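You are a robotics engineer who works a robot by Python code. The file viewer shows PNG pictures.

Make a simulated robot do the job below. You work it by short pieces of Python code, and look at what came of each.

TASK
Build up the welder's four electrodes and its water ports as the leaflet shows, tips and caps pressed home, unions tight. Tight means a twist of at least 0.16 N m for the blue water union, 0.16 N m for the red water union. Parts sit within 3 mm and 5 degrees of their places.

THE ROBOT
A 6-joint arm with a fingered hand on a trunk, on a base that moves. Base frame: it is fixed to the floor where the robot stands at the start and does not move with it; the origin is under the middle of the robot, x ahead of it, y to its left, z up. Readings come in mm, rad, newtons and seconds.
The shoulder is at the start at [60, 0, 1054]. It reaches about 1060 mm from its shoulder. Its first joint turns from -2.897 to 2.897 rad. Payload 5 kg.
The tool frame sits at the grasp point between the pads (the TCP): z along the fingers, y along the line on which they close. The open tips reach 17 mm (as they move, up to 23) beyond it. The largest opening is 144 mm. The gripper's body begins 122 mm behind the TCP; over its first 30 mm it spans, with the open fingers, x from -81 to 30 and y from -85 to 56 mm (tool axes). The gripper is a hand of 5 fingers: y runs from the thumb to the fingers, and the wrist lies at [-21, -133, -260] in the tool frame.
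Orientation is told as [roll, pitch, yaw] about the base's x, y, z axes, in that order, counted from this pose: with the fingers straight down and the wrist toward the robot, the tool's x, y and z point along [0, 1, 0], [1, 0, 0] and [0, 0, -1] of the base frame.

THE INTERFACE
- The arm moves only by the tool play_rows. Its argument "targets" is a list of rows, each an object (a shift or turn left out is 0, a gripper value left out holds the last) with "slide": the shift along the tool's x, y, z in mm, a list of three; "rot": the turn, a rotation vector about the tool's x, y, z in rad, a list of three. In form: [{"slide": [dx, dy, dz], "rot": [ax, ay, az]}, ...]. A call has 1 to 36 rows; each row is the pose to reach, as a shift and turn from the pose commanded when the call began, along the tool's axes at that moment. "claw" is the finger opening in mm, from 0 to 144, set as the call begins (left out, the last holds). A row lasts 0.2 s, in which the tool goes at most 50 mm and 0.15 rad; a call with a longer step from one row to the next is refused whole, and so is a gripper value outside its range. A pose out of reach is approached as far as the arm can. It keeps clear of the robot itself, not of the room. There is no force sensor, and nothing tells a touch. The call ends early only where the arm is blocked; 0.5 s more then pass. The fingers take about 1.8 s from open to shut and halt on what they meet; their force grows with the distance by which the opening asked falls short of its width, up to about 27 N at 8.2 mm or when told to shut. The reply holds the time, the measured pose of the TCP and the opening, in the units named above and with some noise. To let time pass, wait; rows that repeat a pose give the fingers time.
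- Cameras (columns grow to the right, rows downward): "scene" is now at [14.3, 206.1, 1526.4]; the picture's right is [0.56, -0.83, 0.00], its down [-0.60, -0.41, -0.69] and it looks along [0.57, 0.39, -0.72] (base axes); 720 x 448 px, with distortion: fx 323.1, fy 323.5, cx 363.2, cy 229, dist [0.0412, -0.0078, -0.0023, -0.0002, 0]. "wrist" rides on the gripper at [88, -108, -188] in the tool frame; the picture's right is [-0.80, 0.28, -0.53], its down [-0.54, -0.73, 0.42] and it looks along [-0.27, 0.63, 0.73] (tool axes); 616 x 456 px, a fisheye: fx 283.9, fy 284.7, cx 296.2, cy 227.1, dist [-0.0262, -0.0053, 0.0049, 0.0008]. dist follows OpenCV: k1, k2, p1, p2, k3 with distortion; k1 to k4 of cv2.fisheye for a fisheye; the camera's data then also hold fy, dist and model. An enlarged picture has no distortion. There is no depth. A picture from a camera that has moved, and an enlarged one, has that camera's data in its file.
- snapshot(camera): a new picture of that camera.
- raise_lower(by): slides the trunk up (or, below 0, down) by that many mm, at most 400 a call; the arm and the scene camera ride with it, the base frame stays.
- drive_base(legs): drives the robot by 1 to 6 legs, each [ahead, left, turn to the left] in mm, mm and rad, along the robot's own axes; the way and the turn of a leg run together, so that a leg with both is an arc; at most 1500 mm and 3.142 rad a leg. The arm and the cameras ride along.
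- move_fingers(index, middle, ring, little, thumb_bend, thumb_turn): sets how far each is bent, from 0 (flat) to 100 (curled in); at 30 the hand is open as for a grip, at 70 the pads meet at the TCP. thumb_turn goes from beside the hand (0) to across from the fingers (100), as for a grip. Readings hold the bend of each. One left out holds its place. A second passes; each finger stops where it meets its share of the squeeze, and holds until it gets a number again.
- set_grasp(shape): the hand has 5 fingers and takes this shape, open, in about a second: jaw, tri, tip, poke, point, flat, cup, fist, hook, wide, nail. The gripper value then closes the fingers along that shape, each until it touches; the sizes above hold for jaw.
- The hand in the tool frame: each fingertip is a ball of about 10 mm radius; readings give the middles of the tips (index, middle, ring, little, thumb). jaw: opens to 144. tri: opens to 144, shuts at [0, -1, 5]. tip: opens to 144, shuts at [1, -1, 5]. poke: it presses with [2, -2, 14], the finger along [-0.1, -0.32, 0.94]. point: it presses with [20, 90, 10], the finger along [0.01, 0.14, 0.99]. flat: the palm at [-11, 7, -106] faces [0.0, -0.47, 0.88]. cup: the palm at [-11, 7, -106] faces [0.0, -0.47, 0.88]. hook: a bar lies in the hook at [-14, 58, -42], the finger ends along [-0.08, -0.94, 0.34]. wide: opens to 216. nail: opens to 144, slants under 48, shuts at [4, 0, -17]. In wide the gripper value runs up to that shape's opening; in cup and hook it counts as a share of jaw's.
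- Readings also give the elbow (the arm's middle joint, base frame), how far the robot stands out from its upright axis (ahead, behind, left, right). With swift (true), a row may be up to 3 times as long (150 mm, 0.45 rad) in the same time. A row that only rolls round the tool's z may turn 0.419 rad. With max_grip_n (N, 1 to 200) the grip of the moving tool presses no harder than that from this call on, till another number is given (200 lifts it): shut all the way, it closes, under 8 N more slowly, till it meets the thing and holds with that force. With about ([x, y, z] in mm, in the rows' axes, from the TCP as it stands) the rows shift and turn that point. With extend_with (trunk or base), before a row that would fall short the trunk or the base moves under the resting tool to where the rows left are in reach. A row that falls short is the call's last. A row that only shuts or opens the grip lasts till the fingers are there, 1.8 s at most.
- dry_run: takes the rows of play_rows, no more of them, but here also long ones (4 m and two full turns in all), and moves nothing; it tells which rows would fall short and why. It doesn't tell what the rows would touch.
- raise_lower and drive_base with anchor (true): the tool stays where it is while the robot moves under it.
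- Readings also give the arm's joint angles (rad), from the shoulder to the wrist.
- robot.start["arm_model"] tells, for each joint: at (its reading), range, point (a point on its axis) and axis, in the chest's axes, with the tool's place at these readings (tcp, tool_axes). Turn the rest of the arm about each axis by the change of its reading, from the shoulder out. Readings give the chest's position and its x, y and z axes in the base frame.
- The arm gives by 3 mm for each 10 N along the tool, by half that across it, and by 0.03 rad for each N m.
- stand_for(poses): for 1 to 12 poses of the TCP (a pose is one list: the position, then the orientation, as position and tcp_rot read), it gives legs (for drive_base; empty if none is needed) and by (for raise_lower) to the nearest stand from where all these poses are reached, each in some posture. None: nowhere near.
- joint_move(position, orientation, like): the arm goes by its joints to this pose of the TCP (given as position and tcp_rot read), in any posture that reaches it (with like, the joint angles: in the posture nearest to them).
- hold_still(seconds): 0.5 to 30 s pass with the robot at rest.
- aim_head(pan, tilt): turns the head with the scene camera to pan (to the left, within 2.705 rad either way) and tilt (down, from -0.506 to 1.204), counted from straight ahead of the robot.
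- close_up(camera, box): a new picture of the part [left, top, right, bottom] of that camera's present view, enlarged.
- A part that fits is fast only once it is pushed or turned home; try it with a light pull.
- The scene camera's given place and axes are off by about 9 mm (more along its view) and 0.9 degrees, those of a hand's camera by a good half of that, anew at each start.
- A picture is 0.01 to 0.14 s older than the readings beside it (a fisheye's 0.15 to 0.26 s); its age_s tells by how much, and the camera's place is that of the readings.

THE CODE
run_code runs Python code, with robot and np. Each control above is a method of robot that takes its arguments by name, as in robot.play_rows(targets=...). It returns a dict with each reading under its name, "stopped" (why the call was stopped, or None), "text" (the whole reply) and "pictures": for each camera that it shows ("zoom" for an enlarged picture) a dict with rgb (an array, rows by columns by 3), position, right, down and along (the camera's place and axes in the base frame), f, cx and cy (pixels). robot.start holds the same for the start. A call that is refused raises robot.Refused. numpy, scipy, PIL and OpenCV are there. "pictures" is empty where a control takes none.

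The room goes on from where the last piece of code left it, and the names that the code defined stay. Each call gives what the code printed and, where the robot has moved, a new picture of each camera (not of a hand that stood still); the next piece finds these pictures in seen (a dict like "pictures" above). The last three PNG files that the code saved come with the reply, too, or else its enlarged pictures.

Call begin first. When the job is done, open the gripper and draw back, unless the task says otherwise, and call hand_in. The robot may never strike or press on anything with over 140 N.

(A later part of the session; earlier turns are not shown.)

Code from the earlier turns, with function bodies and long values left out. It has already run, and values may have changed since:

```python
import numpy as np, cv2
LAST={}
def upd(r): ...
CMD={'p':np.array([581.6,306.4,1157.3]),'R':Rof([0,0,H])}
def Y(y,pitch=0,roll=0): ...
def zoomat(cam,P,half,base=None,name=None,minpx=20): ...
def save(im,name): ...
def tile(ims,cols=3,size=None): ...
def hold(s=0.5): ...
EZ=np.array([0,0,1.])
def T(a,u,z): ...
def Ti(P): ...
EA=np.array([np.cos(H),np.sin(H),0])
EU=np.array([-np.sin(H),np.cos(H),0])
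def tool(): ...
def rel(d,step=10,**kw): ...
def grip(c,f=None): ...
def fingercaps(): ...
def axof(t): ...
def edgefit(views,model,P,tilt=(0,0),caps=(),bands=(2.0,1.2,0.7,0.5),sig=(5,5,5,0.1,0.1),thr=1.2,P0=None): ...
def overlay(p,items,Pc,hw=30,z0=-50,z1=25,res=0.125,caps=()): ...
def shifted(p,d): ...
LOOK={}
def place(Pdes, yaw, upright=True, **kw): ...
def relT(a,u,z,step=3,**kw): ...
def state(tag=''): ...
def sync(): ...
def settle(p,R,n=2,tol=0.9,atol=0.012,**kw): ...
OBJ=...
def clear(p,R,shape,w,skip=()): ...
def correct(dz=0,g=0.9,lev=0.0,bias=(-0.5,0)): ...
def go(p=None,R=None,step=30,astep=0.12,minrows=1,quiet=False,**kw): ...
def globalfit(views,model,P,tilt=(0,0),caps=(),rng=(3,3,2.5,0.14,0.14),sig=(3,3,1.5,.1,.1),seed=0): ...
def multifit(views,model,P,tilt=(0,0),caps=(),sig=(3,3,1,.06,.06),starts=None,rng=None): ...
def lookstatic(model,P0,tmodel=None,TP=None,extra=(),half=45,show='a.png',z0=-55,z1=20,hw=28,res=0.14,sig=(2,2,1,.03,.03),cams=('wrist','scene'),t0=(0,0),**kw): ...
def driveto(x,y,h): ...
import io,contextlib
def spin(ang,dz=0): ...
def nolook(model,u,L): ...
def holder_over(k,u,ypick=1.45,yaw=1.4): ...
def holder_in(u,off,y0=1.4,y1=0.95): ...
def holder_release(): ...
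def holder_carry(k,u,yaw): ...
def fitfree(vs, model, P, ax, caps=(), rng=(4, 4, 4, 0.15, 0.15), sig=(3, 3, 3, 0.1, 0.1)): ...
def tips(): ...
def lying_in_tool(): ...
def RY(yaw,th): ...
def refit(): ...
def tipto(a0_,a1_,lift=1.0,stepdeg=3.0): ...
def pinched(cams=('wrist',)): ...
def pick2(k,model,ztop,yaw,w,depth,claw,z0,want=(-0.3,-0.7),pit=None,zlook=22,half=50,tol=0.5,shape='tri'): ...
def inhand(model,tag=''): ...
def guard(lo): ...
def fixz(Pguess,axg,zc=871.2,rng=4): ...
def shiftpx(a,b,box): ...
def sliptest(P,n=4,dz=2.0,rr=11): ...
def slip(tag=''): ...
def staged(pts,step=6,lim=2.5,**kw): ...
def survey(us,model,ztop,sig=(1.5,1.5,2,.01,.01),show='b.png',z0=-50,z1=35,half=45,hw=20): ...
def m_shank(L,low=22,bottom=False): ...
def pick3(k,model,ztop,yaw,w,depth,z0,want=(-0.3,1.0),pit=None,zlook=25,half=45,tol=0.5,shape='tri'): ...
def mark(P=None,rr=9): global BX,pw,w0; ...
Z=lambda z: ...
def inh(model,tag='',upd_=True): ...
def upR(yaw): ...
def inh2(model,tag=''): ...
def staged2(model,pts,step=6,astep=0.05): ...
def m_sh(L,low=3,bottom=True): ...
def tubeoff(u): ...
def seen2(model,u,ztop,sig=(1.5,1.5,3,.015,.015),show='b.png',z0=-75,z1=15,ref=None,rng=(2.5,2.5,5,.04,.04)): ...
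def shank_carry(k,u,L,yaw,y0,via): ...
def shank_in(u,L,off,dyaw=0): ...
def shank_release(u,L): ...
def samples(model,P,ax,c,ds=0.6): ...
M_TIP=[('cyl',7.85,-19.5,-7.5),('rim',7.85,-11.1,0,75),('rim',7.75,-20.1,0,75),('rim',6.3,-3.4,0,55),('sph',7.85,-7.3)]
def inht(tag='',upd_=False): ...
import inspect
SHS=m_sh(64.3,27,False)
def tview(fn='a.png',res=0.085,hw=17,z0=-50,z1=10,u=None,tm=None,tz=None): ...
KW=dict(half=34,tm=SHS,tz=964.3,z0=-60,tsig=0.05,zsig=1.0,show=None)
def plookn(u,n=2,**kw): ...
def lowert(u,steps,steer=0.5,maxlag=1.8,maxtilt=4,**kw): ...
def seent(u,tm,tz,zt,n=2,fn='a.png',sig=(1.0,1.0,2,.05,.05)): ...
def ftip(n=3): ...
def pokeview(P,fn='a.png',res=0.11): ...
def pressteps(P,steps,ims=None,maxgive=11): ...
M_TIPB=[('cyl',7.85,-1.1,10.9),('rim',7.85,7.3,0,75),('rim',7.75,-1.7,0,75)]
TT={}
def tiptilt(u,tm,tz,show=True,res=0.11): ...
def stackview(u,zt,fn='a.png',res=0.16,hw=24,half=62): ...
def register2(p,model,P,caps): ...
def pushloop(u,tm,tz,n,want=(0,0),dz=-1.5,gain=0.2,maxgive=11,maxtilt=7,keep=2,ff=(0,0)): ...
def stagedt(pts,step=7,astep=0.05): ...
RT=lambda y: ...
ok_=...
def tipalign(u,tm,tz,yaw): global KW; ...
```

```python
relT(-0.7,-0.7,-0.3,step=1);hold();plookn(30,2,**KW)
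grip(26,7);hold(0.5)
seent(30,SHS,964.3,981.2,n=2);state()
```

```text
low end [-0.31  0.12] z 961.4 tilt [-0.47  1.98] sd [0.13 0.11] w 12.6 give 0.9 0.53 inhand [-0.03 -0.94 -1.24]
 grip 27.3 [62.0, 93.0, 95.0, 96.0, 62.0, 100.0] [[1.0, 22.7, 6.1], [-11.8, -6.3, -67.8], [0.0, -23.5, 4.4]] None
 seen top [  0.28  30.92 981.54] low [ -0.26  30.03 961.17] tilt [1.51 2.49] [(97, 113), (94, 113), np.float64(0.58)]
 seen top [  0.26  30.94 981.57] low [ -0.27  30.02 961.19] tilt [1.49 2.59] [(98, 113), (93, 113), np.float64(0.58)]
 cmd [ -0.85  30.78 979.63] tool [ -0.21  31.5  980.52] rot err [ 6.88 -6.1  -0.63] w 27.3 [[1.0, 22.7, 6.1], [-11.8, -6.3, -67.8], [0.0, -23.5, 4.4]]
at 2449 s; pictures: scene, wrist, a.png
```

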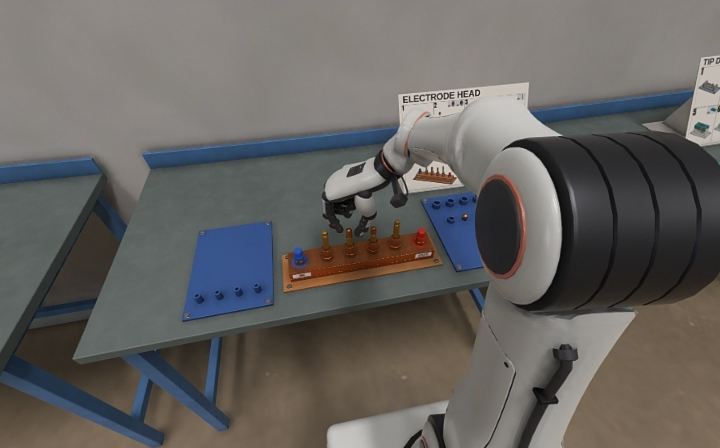

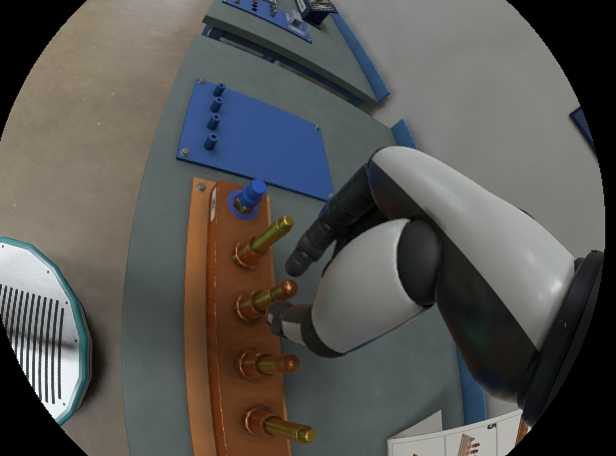

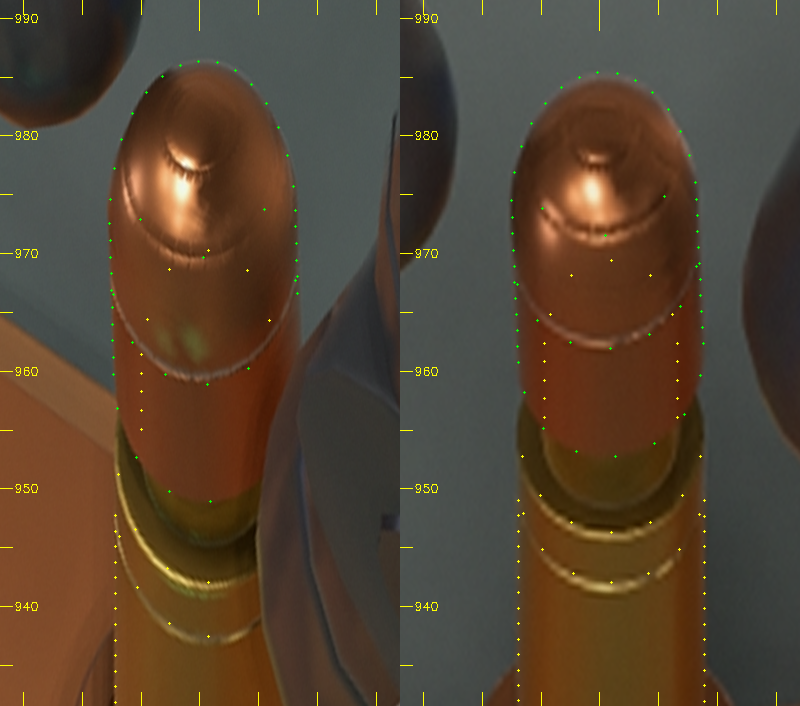

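```python
def repinch(u,tm,tz,zt,want=(0.4,-0.9),depth=12):
    relT(0,0,(zt-depth+5)-CMD['p'][2]-0.5,step=2);hold()
    for i in range(3):
        with contextlib.redirect_stdout(io.StringIO()):
            P,tl=lookstatic(M_TIP,T(0,u,zt),cams=('wrist',),show=None,sig=(1.5,1.5,0.1,.003,.003),z0=-36,z1=15,half=30,t0=tuple(TT['tl']))
        tp_,tR=tool();q=tR.T@(P-axof(tl)*depth-tp_);d=np.r_[q[:2]-want,0];print('   in tool',q,Ti(P),'tcp',Ti(tp_))
        if abs(d[0])<0.5 and abs(d[1])<0.9 or i==2: break
        dw=tR@d;dw[2]=0;rel(dw*0.8,quiet=True);hold()
def tiptilt2(u,tm,tz,show=True,res=0.11):
    caps=fingercaps();vs=[];zh=TT.get('z',tz-2);rg=[]
    hc=[(T(0,u,zh+3),T(0,u,zh+12),8.0)]
    for cam in ('wrist','scene'):
        z=zoomat(cam,T(0,u,tz-2),36);z,d,info=register2(z,[m for m in tm if m[1]>6],T(0,u,tz),caps+hc);vs.append(z);rg.append(d[:2])
    P,tl,info=multifit(vs,M_TIPF,T(0,u,zh),TT.get('tl',(0,0)),caps=caps,sig=(0.4,0.4,2.5,.1,.1))
    TT.update(z=P[2],tl=tl,vs=vs,P=P,score=float(info[-1]))
    tp_,tR=tool();gv=tp_[2]-CMD['p'][2];TT['give']=gv;TT['gap']=P[2]-2-(tz-9.2)
    print('  gap',round(TT['gap'],1),'off',Ti(P)[:2]-[0,u],'tilt',np.degrees(tl),round(float(info[-1]),2),'| give',round(gv,1),'cmd',Ti(CMD['p']),'tcp-top',round(tp_[2]-P[2]-18.4,1),'w',LAST['width'],LAST['fingertips'][0],LAST['fingertips'][4],'reg',np.round(rg,1).ravel())
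    TT['ims']=[overlay(z,[(M_TIPF,P,tl,(0,255,0)),(tm,T(0,u,tz),(0,0),(255,255,0))],T(0,u,tz),hw=15,z0=-36,z1=31,res=res,caps=caps) for z in vs]
    if show: save(tile(TT['ims']),'a.png')
    return np.degrees(tl)
M_TIPF=[('cyl',7.85,-1.1,10.9),('rim',7.85,7.3,0,75),('rim',7.75,-1.7,0,75),('rim',6.3,15.0,0,55),('sph',7.85,11.1)]
REG={'wrist':np.array([0.2,0.3]),'scene':np.array([1.2,0.0])};TT.update(z=963.2,tl=np.radians([1.5,2.5]))
repinch(30,SHS,964.3,981.5)
tiptilt2(30,SHS,964.3);A=list(TT['ims'])
grip(0,7);hold(0.5);tiptilt2(30,SHS,964.3);A+=TT['ims']
save(np.hstack(A),'a.png')
```

```text
in tool [ 0.33 -1.04  5.61] [  0.26  31.87 981.5 ] tcp [  0.51  32.07 975.15]
  gap 6.0 off [-0.18  0.07] tilt [1.47 2.87] 0.58 | give 1.1 cmd [ -0.85  30.78 974.  ] tcp-top -6.4 w 27.3 [1.0, 22.7, 6.1] [0.0, -23.5, 4.4] reg [ 0.   0.9  0.6 -0.1]
 grip 12.2 [67.0, 100.0, 100.0, 100.0, 66.0, 100.0] [[0.6, 13.9, 5.8], [-11.9, -4.7, -80.5], [-0.2, -17.9, 3.9]] None
  gap 6.5 off [-0.49 -0.05] tilt [2.67 4.28] 0.49 | give 1.1 cmd [ -0.85  30.78 974.  ] tcp-top -6.9 w 12.2 [0.6, 13.9, 5.8] [-0.2, -17.9, 3.9] reg [-0.5  0.9  0.5  0.1]
at 2452 s; pictures: scene, wrist, a.png
```

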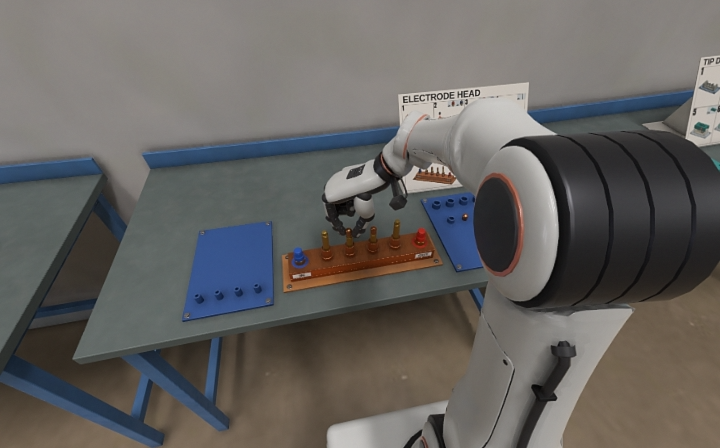

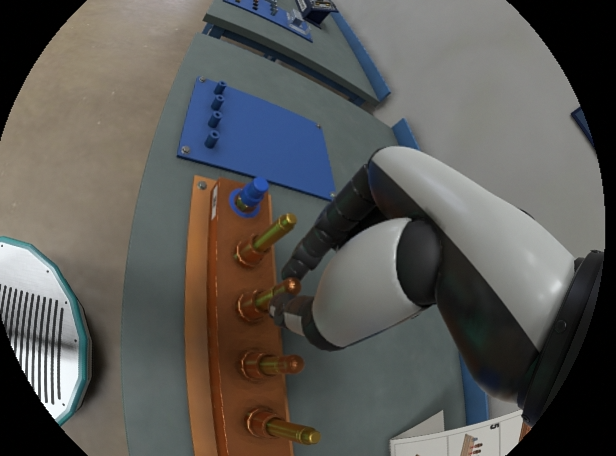

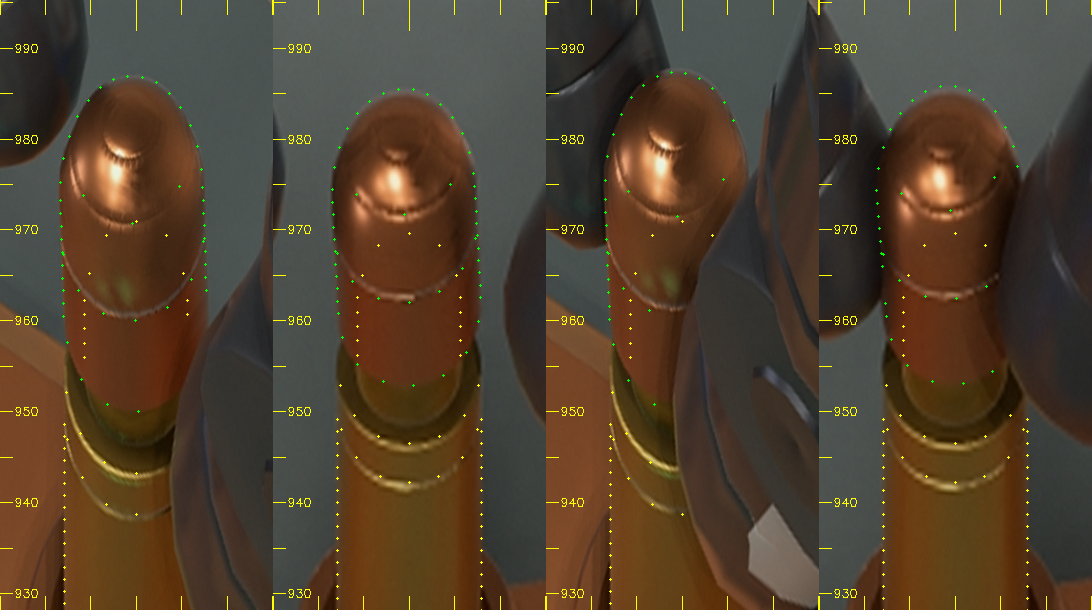

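```python
relT(-0.3,-0.6,-0.5,step=1);grip(0,22);hold(0.5);tiptilt2(30,SHS,964.3);A=list(TT['ims'])
def pinchpush(u,tm,tz,n,dz=-2,gain=0.1,maxtilt=7,A=None):
    A=[] if A is None else A
    for i in range(n):
        c=np.clip(-gain*np.degrees(TT['tl']),-0.6,0.6)
        relT(c[0],c[1],dz,step=1);hold();t_=tiptilt2(u,tm,tz,show=False);A+=TT['ims']
        if np.hypot(*t_)>maxtilt or TT['score']<0.38 or TT['give']>8 or TT['gap']<0.5 or abs(REG['scene'][1])>2.5: break
    save(np.hstack(A[:2]+A[-2:]),'a.png')
pinchpush(30,SHS,964.3,2,A=A)
```

```text
grip 10.6 [68.0, 100.0, 100.0, 100.0, 66.0, 100.0] [[2.8, 13.0, 6.1], [-11.9, -3.6, -82.7], [-1.1, -17.1, 3.6]] None
  gap 5.6 off [ 0.15 -0.16] tilt [1.45 4.25] 0.47 | give 0.8 cmd [ -1.15  30.18 973.5 ] tcp-top -6.9 w 10.5 [2.8, 13.0, 6.1] [-0.1, -15.9, 4.2] reg [-1.2 -1.   0.2 -0.5]
  gap 6.0 off [-0.22 -0.13] tilt [-2.51  4.74] 0.48 | give 2.8 cmd [ -1.29  29.75 971.5 ] tcp-top -7.1 w 10.4 [2.8, 13.0, 6.1] [1.2, -17.0, 3.8] reg [-0.9  1.  -0.1 -0.6]
  gap 5.3 off [-0.27 -0.24] tilt [-5.98  5.43] 0.5 | give 2.7 cmd [ -1.04  29.28 969.5 ] tcp-top -8.6 w 10.4 [2.8, 13.0, 6.1] [1.0, -16.0, 4.0] reg [-0.8  0.3  0.2 -0.9]
at 2457 s; pictures: scene, wrist, a.png
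```

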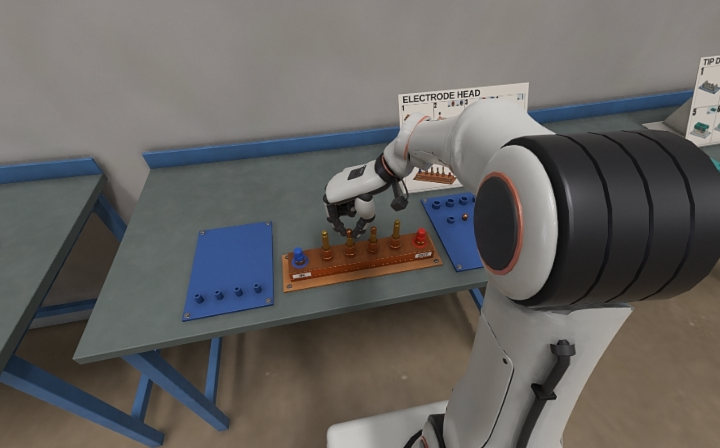

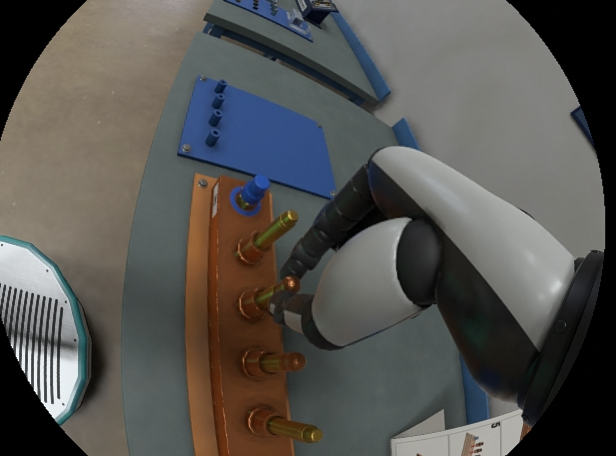

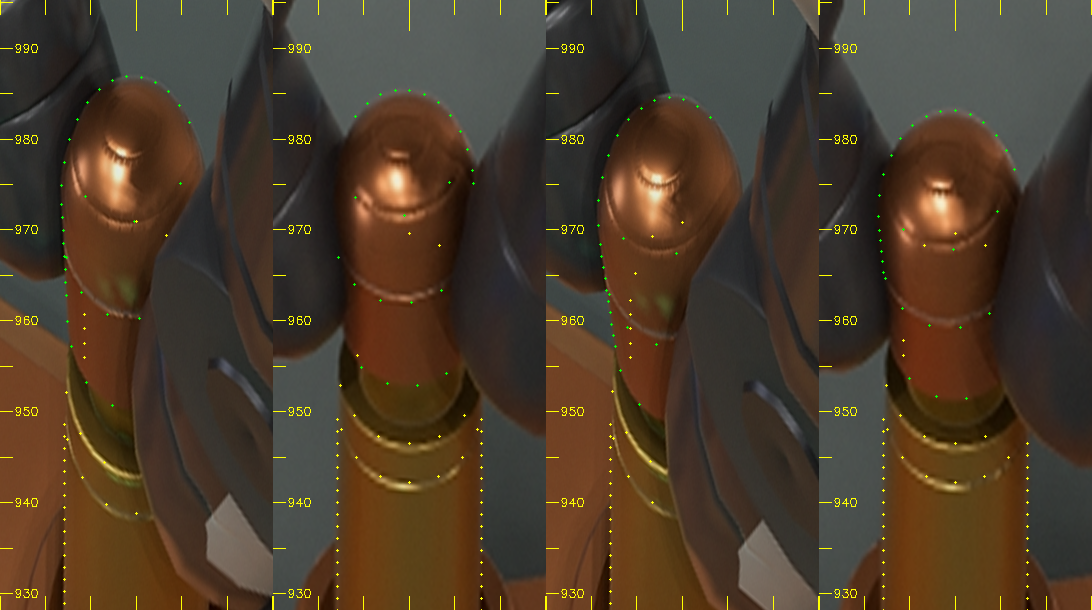

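```python
relT(0,0,2.2,step=1);grip(26,7);hold(0.5)
relT(0.3,0.8,979.0-CMD['p'][2],step=2);hold()
P_,tl_=seent(30,SHS,964.3,980.6,n=1,sig=(2,2,2,.1,.1));state()
tp_,tR=tool();print(tR.T@(P_-axof(tl_)*7-tp_))
```

```text
grip 27.0 [62.0, 93.0, 95.0, 96.0, 62.0, 100.0] [[0.5, 24.5, 5.6], [-12.8, -5.6, -67.1], [0.4, -24.0, 3.3]] None
 seen top [ -1.34  32.46 980.61] low [ -0.11  29.96 960.4 ] tilt [-3.51  7.09] [(105, 113), (92, 113), np.float64(0.54)]
 cmd [ -0.74  30.08 979.  ] tool [  1.4   30.01 979.69] rot err [ 6.94 -6.72 -0.58] w 27.0 [[0.5, 24.5, 5.6], [-12.8, -5.6, -67.1], [0.4, -24.0, 3.3]]
[2.94 0.27 5.94]
at 2462 s; pictures: scene, wrist, a.png
```

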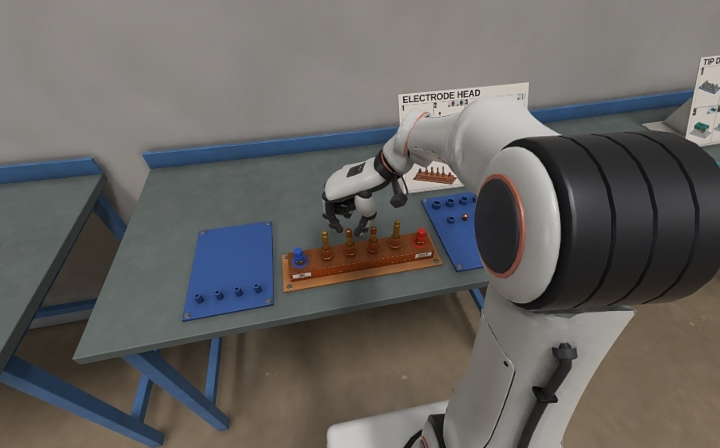

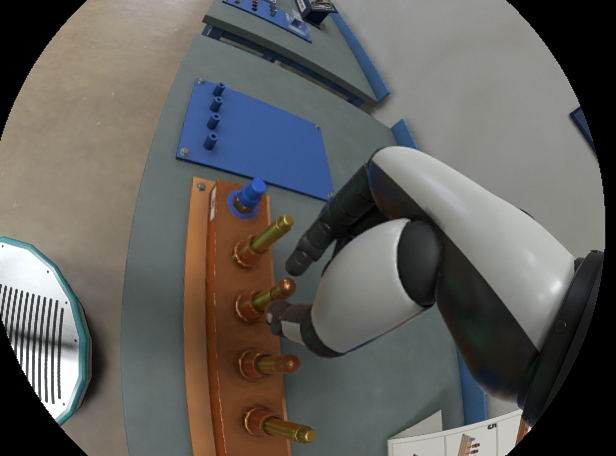

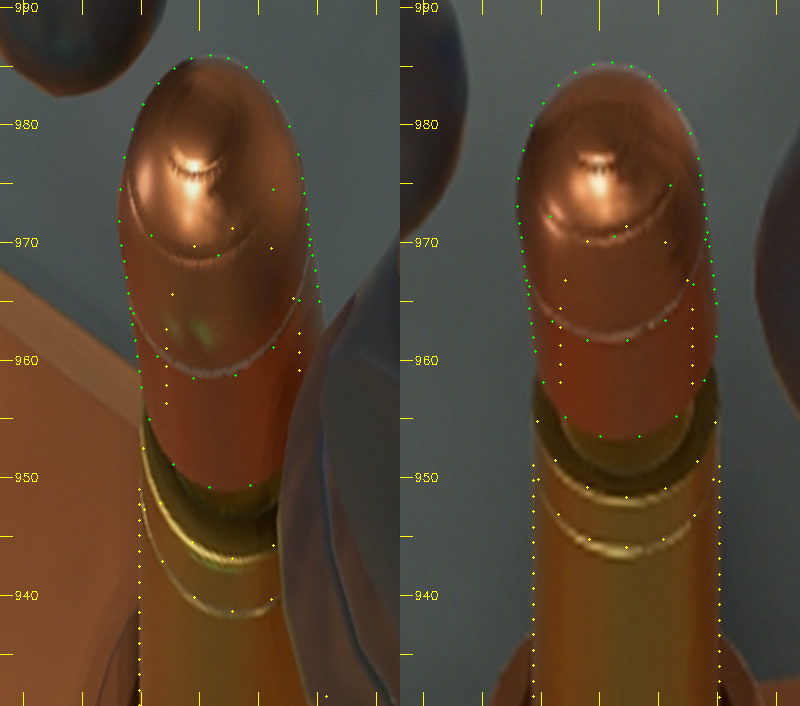

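```python
TT.update(z=962.4,tl=tl_.copy());REG={'wrist':np.array([0.2,0.3]),'scene':np.array([0.8,0.0])}
repinch(30,SHS,964.3,980.6,want=(0.6,-0.9),depth=6.5)
grip(0,8);hold(0.5);t_=tiptilt2(30,SHS,964.3);A=list(TT['ims'])
for i in range(3):
    if np.hypot(*t_)<2: break
    c=np.clip(-0.2*t_,-1.2,1.2);relT(c[0],c[1],-0.3,step=0.7);hold();t_=tiptilt2(30,SHS,964.3,show=False);A+=TT['ims']
save(np.hstack(A[:2]+A[-2:]),'a.png')
```

```text
in tool [2.38 0.37 3.8 ] [ -1.62  33.38 980.65] tcp [  0.63  31.18 978.07]
   in tool [ 1.86 -2.28  5.14] [ -2.11  33.06 980.61] tcp [  0.77  33.46 979.41]
   in tool [-0.38  1.72  5.64] [ -1.56  33.34 980.65] tcp [ -2.45  31.11 979.8 ]
 grip 10.7 [67.0, 100.0, 100.0, 100.0, 66.0, 100.0] [[0.4, 13.6, 6.1], [-12.0, -5.0, -80.8], [-0.2, -18.8, 3.6]] None
  gap 4.8 off [-0.11 -0.41] tilt [-4.64  5.52] 0.5 | give 1.1 cmd [ -2.97  31.06 978.6 ] tcp-top -0.6 w 10.7 [0.4, 13.6, 6.1] [-0.2, -18.8, 3.6] reg [-1.1 -0.3 -0.2 -1.4]
  gap 4.6 off [ 0.29 -0.68] tilt [-4.12  4.22] 0.49 | give 1.2 cmd [ -2.04  29.95 978.3 ] tcp-top -0.7 w 10.7 [0.4, 13.6, 6.1] [-0.6, -17.6, 4.0] reg [-0.4 -1.3  0.5 -2.2]
  gap 3.6 off [ 0.88 -1.07] tilt [0.66 2.7 ] 0.24 | give 1.4 cmd [ -1.21  29.11 978.  ] tcp-top 0.3 w 10.7 [0.4, 13.6, 6.1] [-0.6, -17.6, 4.0] reg [-2.2 -2.9  1.7 -3.1]
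  gap 3.9 off [ 0.71 -1.01] tilt [-0.91  4.44] 0.37 | give 1.1 cmd [ -1.35  28.57 977.7 ] tcp-top -0.5 w 10.7 [0.4, 13.6, 6.1] [-0.6, -17.6, 4.0] reg [ 0.4 -2.4  1.7 -3.2]
at 2471 s; pictures: scene, wrist, a.png
```

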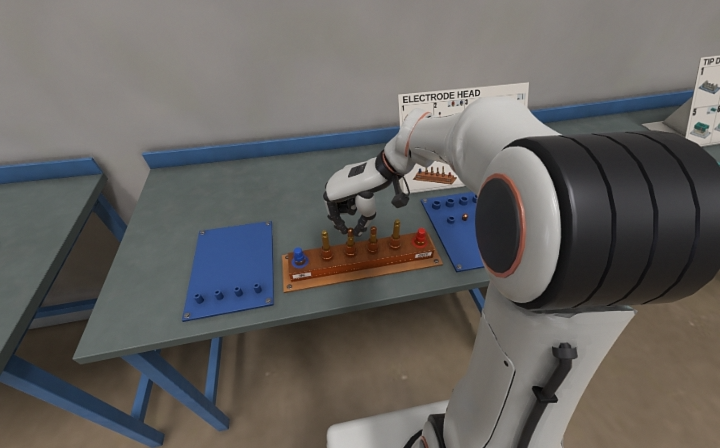

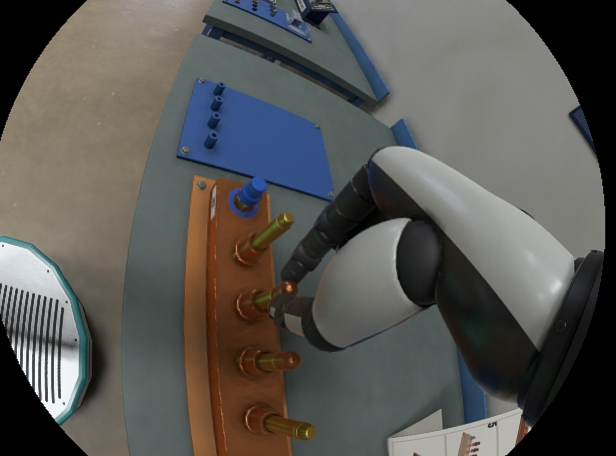

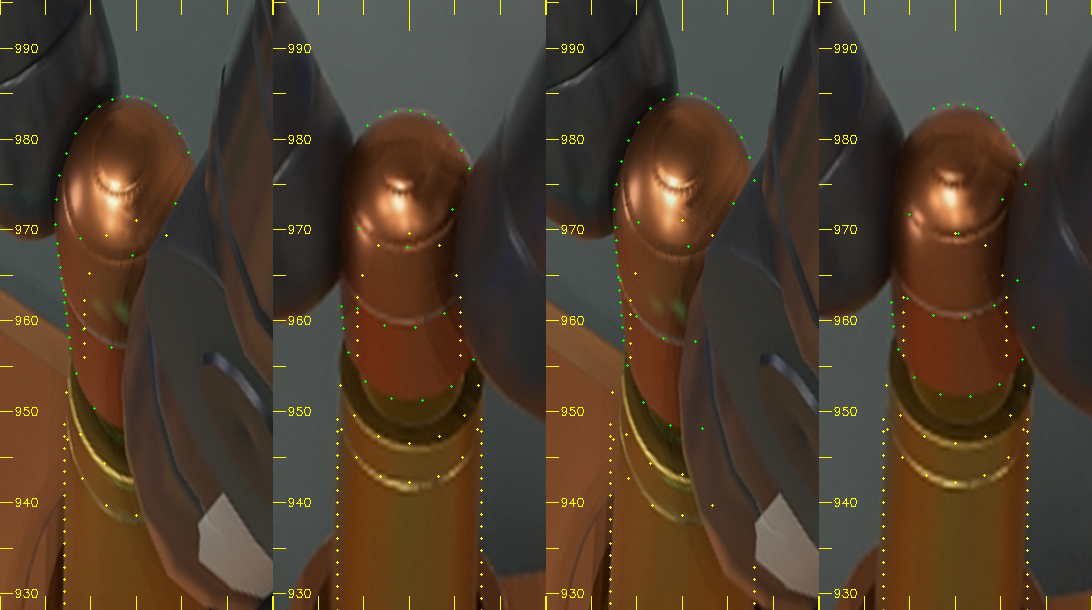

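```python
relT(-1.3,3.0,0.5,step=1);hold();grip(26,7);hold(0.5)
OBJ['tip2']=[0,30,8,981]
relT(0,0,55,step=8);hold();sync()
upd(robot.set_grasp(shape='poke'));go(None,None,quiet=True,max_grip_n=200);hold(1.0);sync()
RP=Y(1.25,0)
settle(T(0,30,980.6)+EZ*26-RP@np.array([2.8,0,4.4]),RP,n=1,step=10)
P_,tl_=seent(30,SHS,964.3,980.6,n=1,fn='b.png',sig=(2,2,2,.1,.1));stackview(30,980,'a.png');state()
```

```text
grip 28.3 [62.0, 93.0, 95.0, 96.0, 62.0, 100.0] [[0.0, 24.4, 6.3], [-11.5, -6.1, -67.2], [0.1, -24.8, 4.1]] None
 settled 1 [   2.69   28.48 1010.32] err [-0.16  0.61  0.68] [-0.12  0.08  4.24] w 0.0
 seen top [ -1.61  32.38 980.83] low [ -0.37  30.   960.61] tilt [-3.52  6.73] [(97, 113), (99, 113), np.float64(0.48)]
 cmd [   2.67   28.8  1010.66] tool [   2.69   28.48 1010.32] rot err [ 0.51 -0.24 -5.99] w 0.0 [[2.2, 0.3, 4.3], [-12.8, -4.4, -67.0], [8.4, -4.9, -57.5]]
at 2484 s; pictures: scene, wrist, b.png, a.png
```

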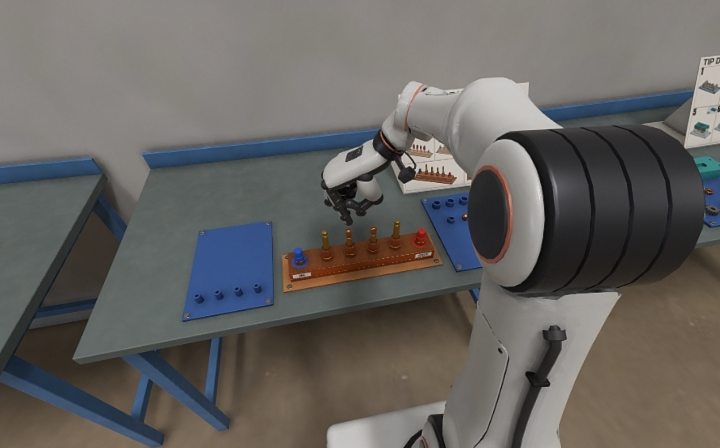

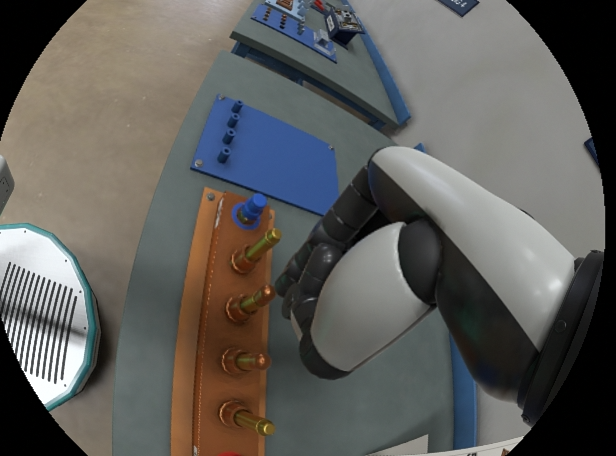

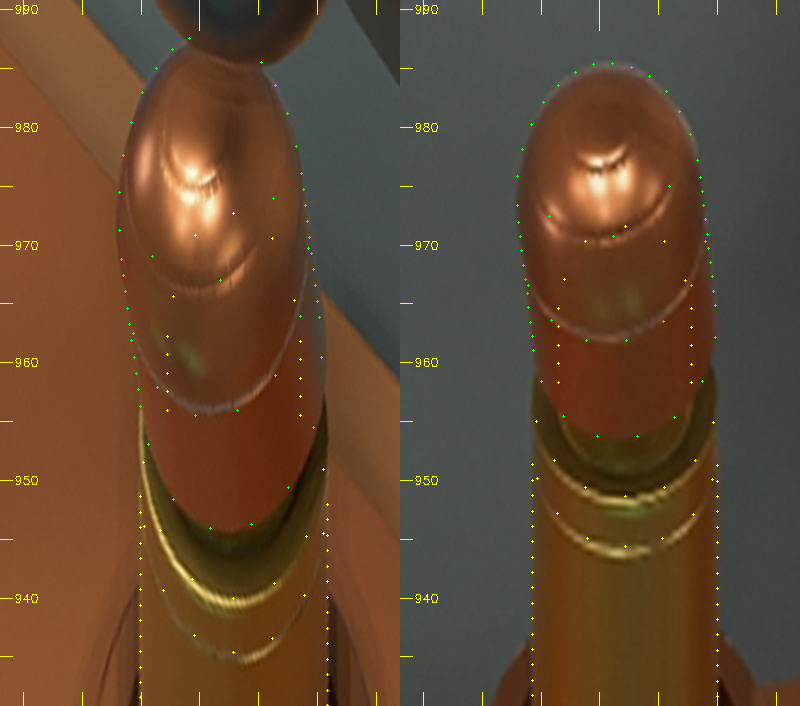

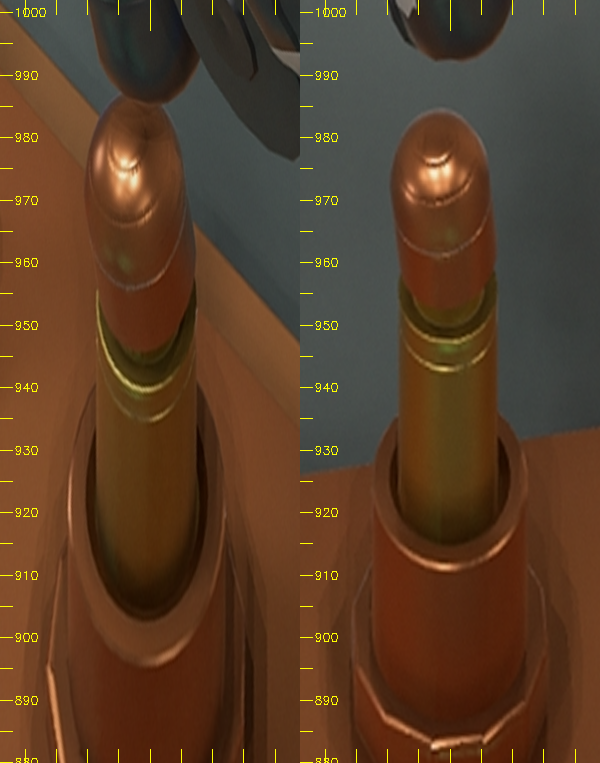

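```python
def toT(a,u,z,step=1.5):
    c_=Ti(CMD['p']);relT(a-c_[0],u-c_[1],z-c_[2],step=step);hold()
REG={'wrist':np.array([0.2,0.3]),'scene':np.array([0.8,0.2])};TT.update(z=962.6,tl=tl_.copy())
toT(2.0,31.8,1002,3);toT(2.0,31.3,996.3)
tiptilt(30,SHS,964.3);A=list(TT['ims'])
toT(2.0,31.0,994.3,1);tiptilt(30,SHS,964.3);A+=TT['ims']
save(np.hstack(A),'a.png')
```

```text
gap 5.3 off [-0.02  0.17] tilt [-3.11  8.83] 0.54 | give 1.8 cmd [  2.   31.3 996.3] ball [  0.49  33.05 993.8 ] [2.2, 0.3, 4.3] reg [-0.1  1.6  1.2  0.1]
  gap 5.1 off [ 0.01 -0.06] tilt [-3.33  7.09] 0.53 | give 0.3 cmd [  2.   31.  994.3] ball [ -0.29  31.59 990.36] [2.8, 0.3, 4.2] reg [-0.8  0.1  1.6 -0.4]
at 2488 s; pictures: scene, wrist, a.png
```

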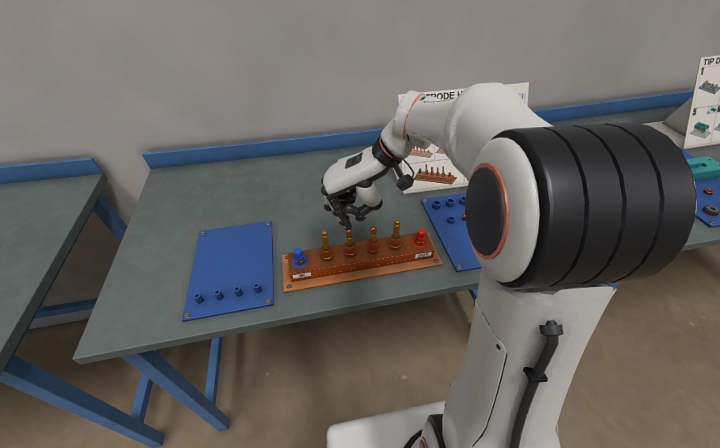

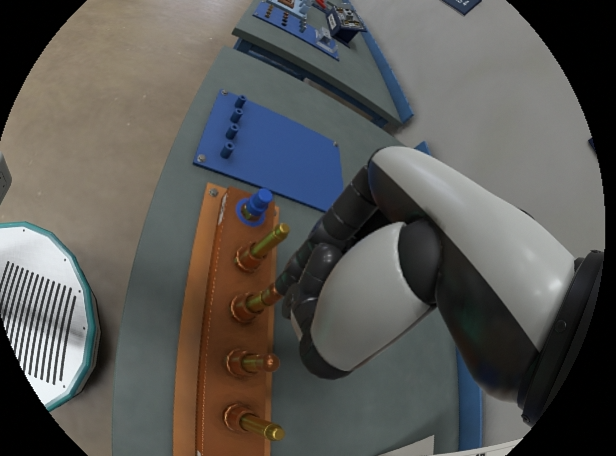

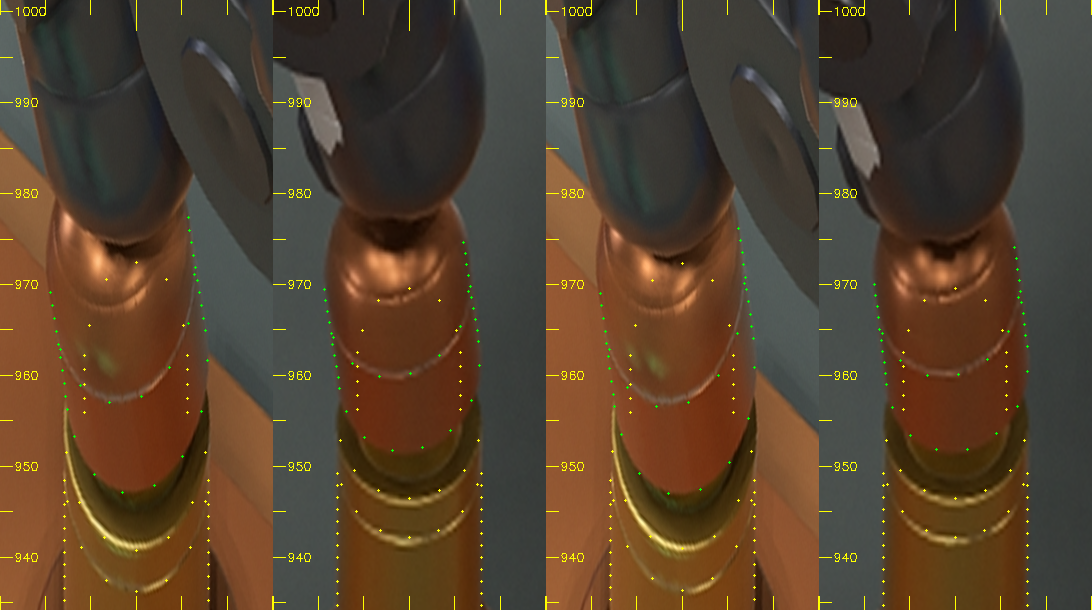

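```python
def pokeloop(u,tm,tz,n,dz=-1.2,gain=0.14,ff=0.3,maxtilt=10.5,maxlean=3.2,givecap=4.5,endgive=None):
    A=[]
    for i in range(n):
        t=np.degrees(TT['tl']);lean=REG['scene'][1]
        e=np.array([t[0]-0.5,t[1]-0.5*lean]);c=np.clip(-gain*e,-1.0,1.0)
        seated=TT['z']-2-(tz-9.2)<0.9
        d=dz if (TT['give']<givecap or np.hypot(*e)<4 or seated) else 0
        relT(c[0]+0.08*d,c[1]+ff*d,d,step=1);hold();t_=tiptilt(u,tm,tz,show=False);A+=TT['ims']
        if np.hypot(*t_)>maxtilt or TT['score']<0.4 or abs(REG['scene'][1])>maxlean: print('  halt');break
        if endgive and TT['give']>endgive: break
    save(np.hstack(A[:2]+A[-2:]),'a.png')
pokeloop(30,SHS,964.3,3)
```

```text
gap 5.3 off [-0.08 -0.38] tilt [-3.05  6.92] 0.52 | give 2.3 cmd [  2.44  29.64 993.1 ] ball [ -1.    30.81 991.17] [2.8, 0.3, 4.2] reg [-0.7 -0.2  1.1 -1.2]
  gap 5.4 off [-0.73 -0.56] tilt [-10.58   5.03] 0.39 | give 3.0 cmd [  2.84  28.28 991.9 ] ball [ -1.54  30.72 990.75] [3.6, 1.4, 4.2] reg [ 0.9 -1.1  0.6 -3.5]
  halt
at 2490 s; pictures: scene, wrist, a.png
```

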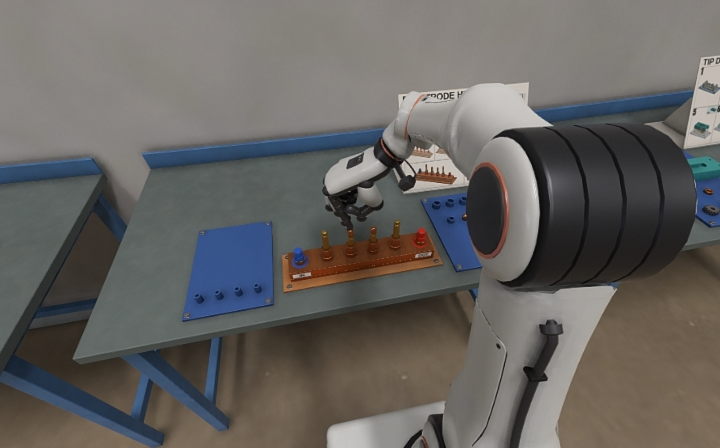

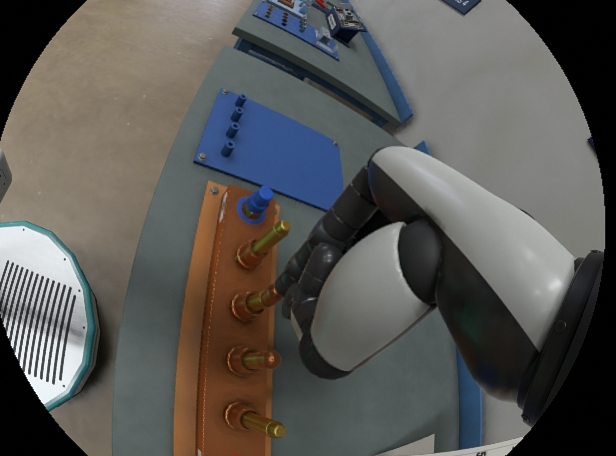

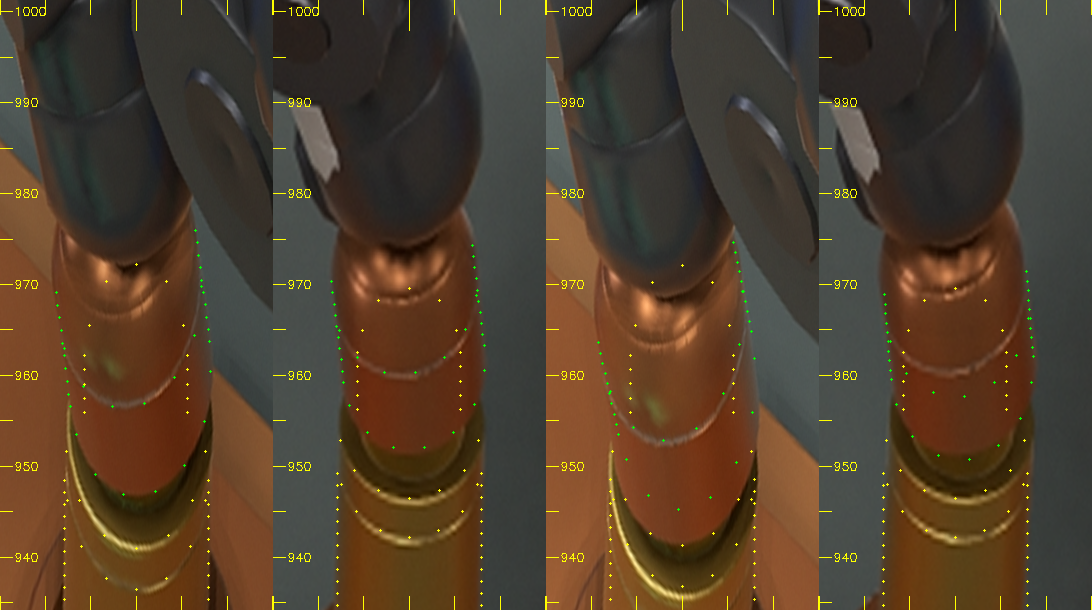

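```python
def reg3(p,model,P,caps,c,rng):
    Q,t,sc,n=globalfit([p],model,P+c[0]*EA+c[1]*EU,np.array([0,c[1]/65.]),caps,rng=(rng[0],rng[1],0.01,1e-4,1e-4),sig=(2.5,3,0.01,1e-4,1e-4))
    Q,_,info=edgefit([p],model,Q,np.array([0,c[1]/65.]),caps=caps,bands=(0.6,0.4),sig=(2,2,1e-3,1e-5,1e-5))
    return shifted(p,np.array(P)-Q),Ti(Q)-Ti(P),info
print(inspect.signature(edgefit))
def tiptilt(u,tm,tz,show=True,res=0.11):
    caps=fingercaps()[:1];zh=TT.get('z',tz-2);hc=[(T(0,u,zh+3),T(0,u,zh+12),8.0)];m=[m for m in tm if m[1]>6]
    zs=zoomat('scene',T(0,u,tz+2),36);zw=zoomat('wrist',T(0,u,tz+2),36)
    zs,ds,_=reg3(zs,m,T(0,u,tz),caps+hc,np.array([0.9,REG['scene'][1]]),(2.1,4))
    zw,dw,_=reg3(zw,m,T(0,u,tz),caps+hc,np.array([ds[0]-1.2,ds[1]+0.3]),(2.6,2.6))
    REG['scene']=ds[:2];REG['wrist']=dw[:2];vs=[zw,zs]
    P,tl,info=multifit(vs,M_TIPB,T(0,u,zh),TT.get('tl',(0,0)),caps=[],sig=(0.4,0.4,2.5,.12,.12))
    TT.update(z=P[2],tl=tl,vs=vs,P=P,score=float(info[-1]))
    tp_,tR=tool();gv=tp_[2]-CMD['p'][2];TT['give']=gv;TT['gap']=P[2]-2-(tz-9.2)
    print('  gap',round(TT['gap'],1),'off',Ti(P)[:2]-[0,u],'tilt',np.degrees(tl),round(float(info[-1]),2),'| give',round(gv,1),'cmd',Ti(CMD['p']),'ball',Ti(tp_+tR@np.array(LAST['fingertips'][0])),LAST['fingertips'][0],'reg',np.round([dw[:2],ds[:2]],1).ravel())
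    TT['ims']=[overlay(z,[(M_TIPB,P,tl,(0,255,0)),(tm,T(0,u,tz),(0,0),(255,255,0))],T(0,u,tz),hw=15,z0=-30,z1=37,res=res,caps=[]) for z in vs]
    if show: save(tile(TT['ims']),'a.png')
    return np.degrees(tl)
TT.update(z=962.4,tl=np.radians([-3,5]));REG['scene']=np.array([0.8,-3.3])
tiptilt(30,SHS,964.3);A=list(TT['ims'])
relT(0.3,0,-1.5,step=1);hold();tiptilt(30,SHS,964.3);A+=TT['ims']
save(np.hstack(A),'a.png')
```

```text
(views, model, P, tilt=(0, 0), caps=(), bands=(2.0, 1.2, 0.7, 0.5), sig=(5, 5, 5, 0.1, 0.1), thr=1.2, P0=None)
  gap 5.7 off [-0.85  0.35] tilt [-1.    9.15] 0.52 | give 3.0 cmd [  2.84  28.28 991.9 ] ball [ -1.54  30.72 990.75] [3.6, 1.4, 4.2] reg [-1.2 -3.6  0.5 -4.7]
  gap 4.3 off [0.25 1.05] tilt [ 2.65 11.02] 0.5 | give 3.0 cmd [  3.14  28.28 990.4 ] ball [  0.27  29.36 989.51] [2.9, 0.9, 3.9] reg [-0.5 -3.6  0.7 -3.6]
at 2492 s; pictures: scene, wrist, a.png
```

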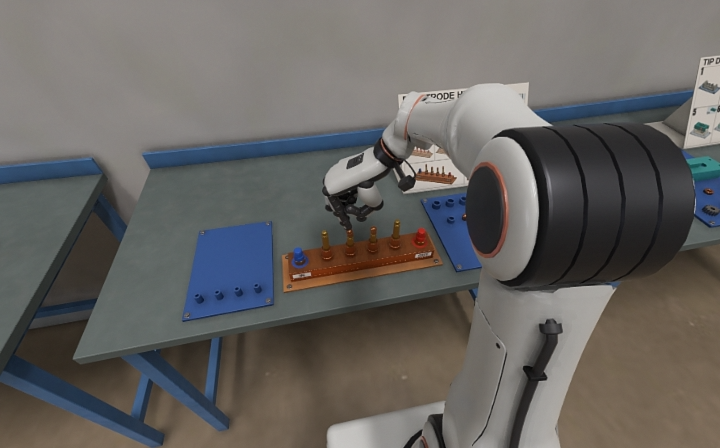

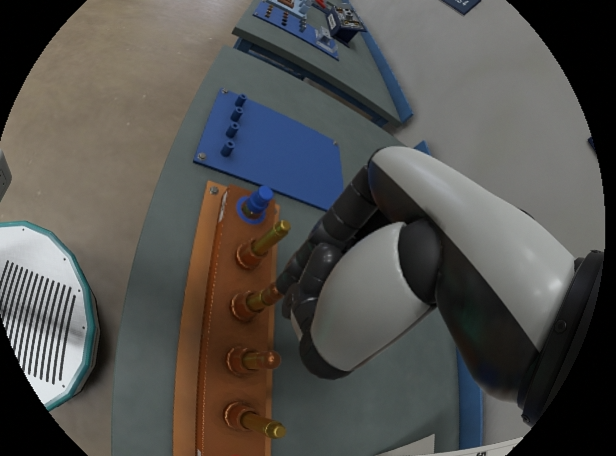

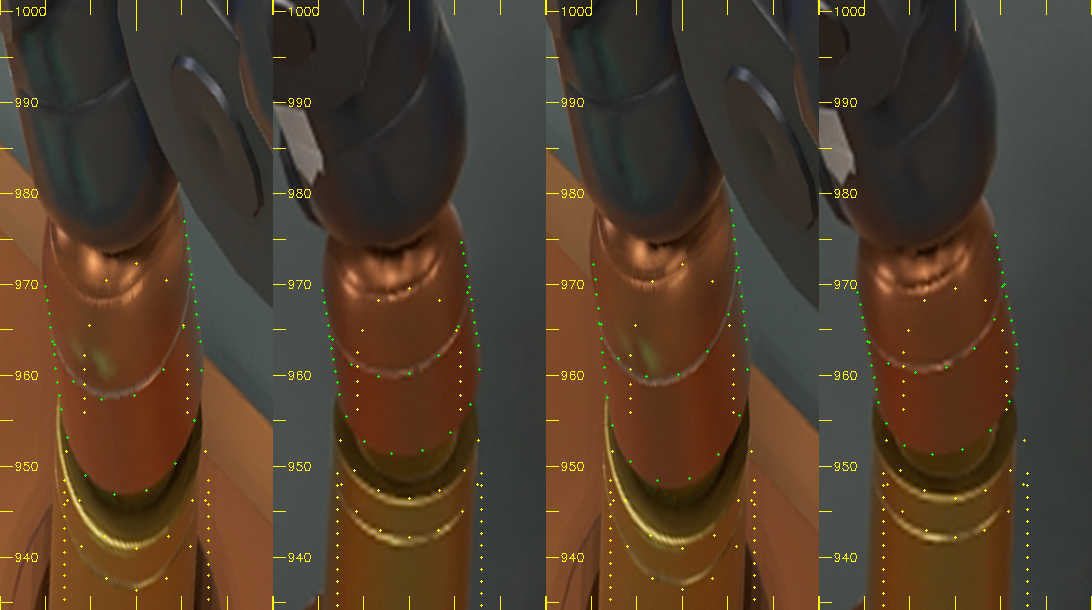

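```python
A=[]
for i in range(3):
    relT(-0.1,-1.4,0.3 if TT['give']>3 else 0,step=1);hold();t_=tiptilt(30,SHS,964.3,show=False);A+=TT['ims']
    rel_=t_[1]-np.degrees(REG['scene'][1]/65)
    print('      relative tilt',round(rel_,1))
    if rel_<5 or TT['score']<0.4 or REG['scene'][1]<-7: break
save(np.hstack(A[:2]+A[-2:]),'a.png');stackview(30,980,'b.png');
```

```text
gap 5.0 off [-0.68  0.58] tilt [ 2.44 11.77] 0.52 | give 4.0 cmd [  3.04  26.88 990.7 ] ball [  1.13  33.01 989.32] [2.8, 5.2, 5.4] reg [-0.1 -2.9  0.7 -4.5]
      relative tilt 15.7
  gap 3.9 off [-0.56 -0.51] tilt [-2.95  3.21] 0.33 | give 2.2 cmd [  2.94  25.48 991.  ] ball [ -2.18  23.59 990.76] [3.6, -3.1, 2.4] reg [-1.  -5.7  0.2 -6.2]
      relative tilt 8.7
at 2495 s; pictures: scene, wrist, a.png, b.png
```

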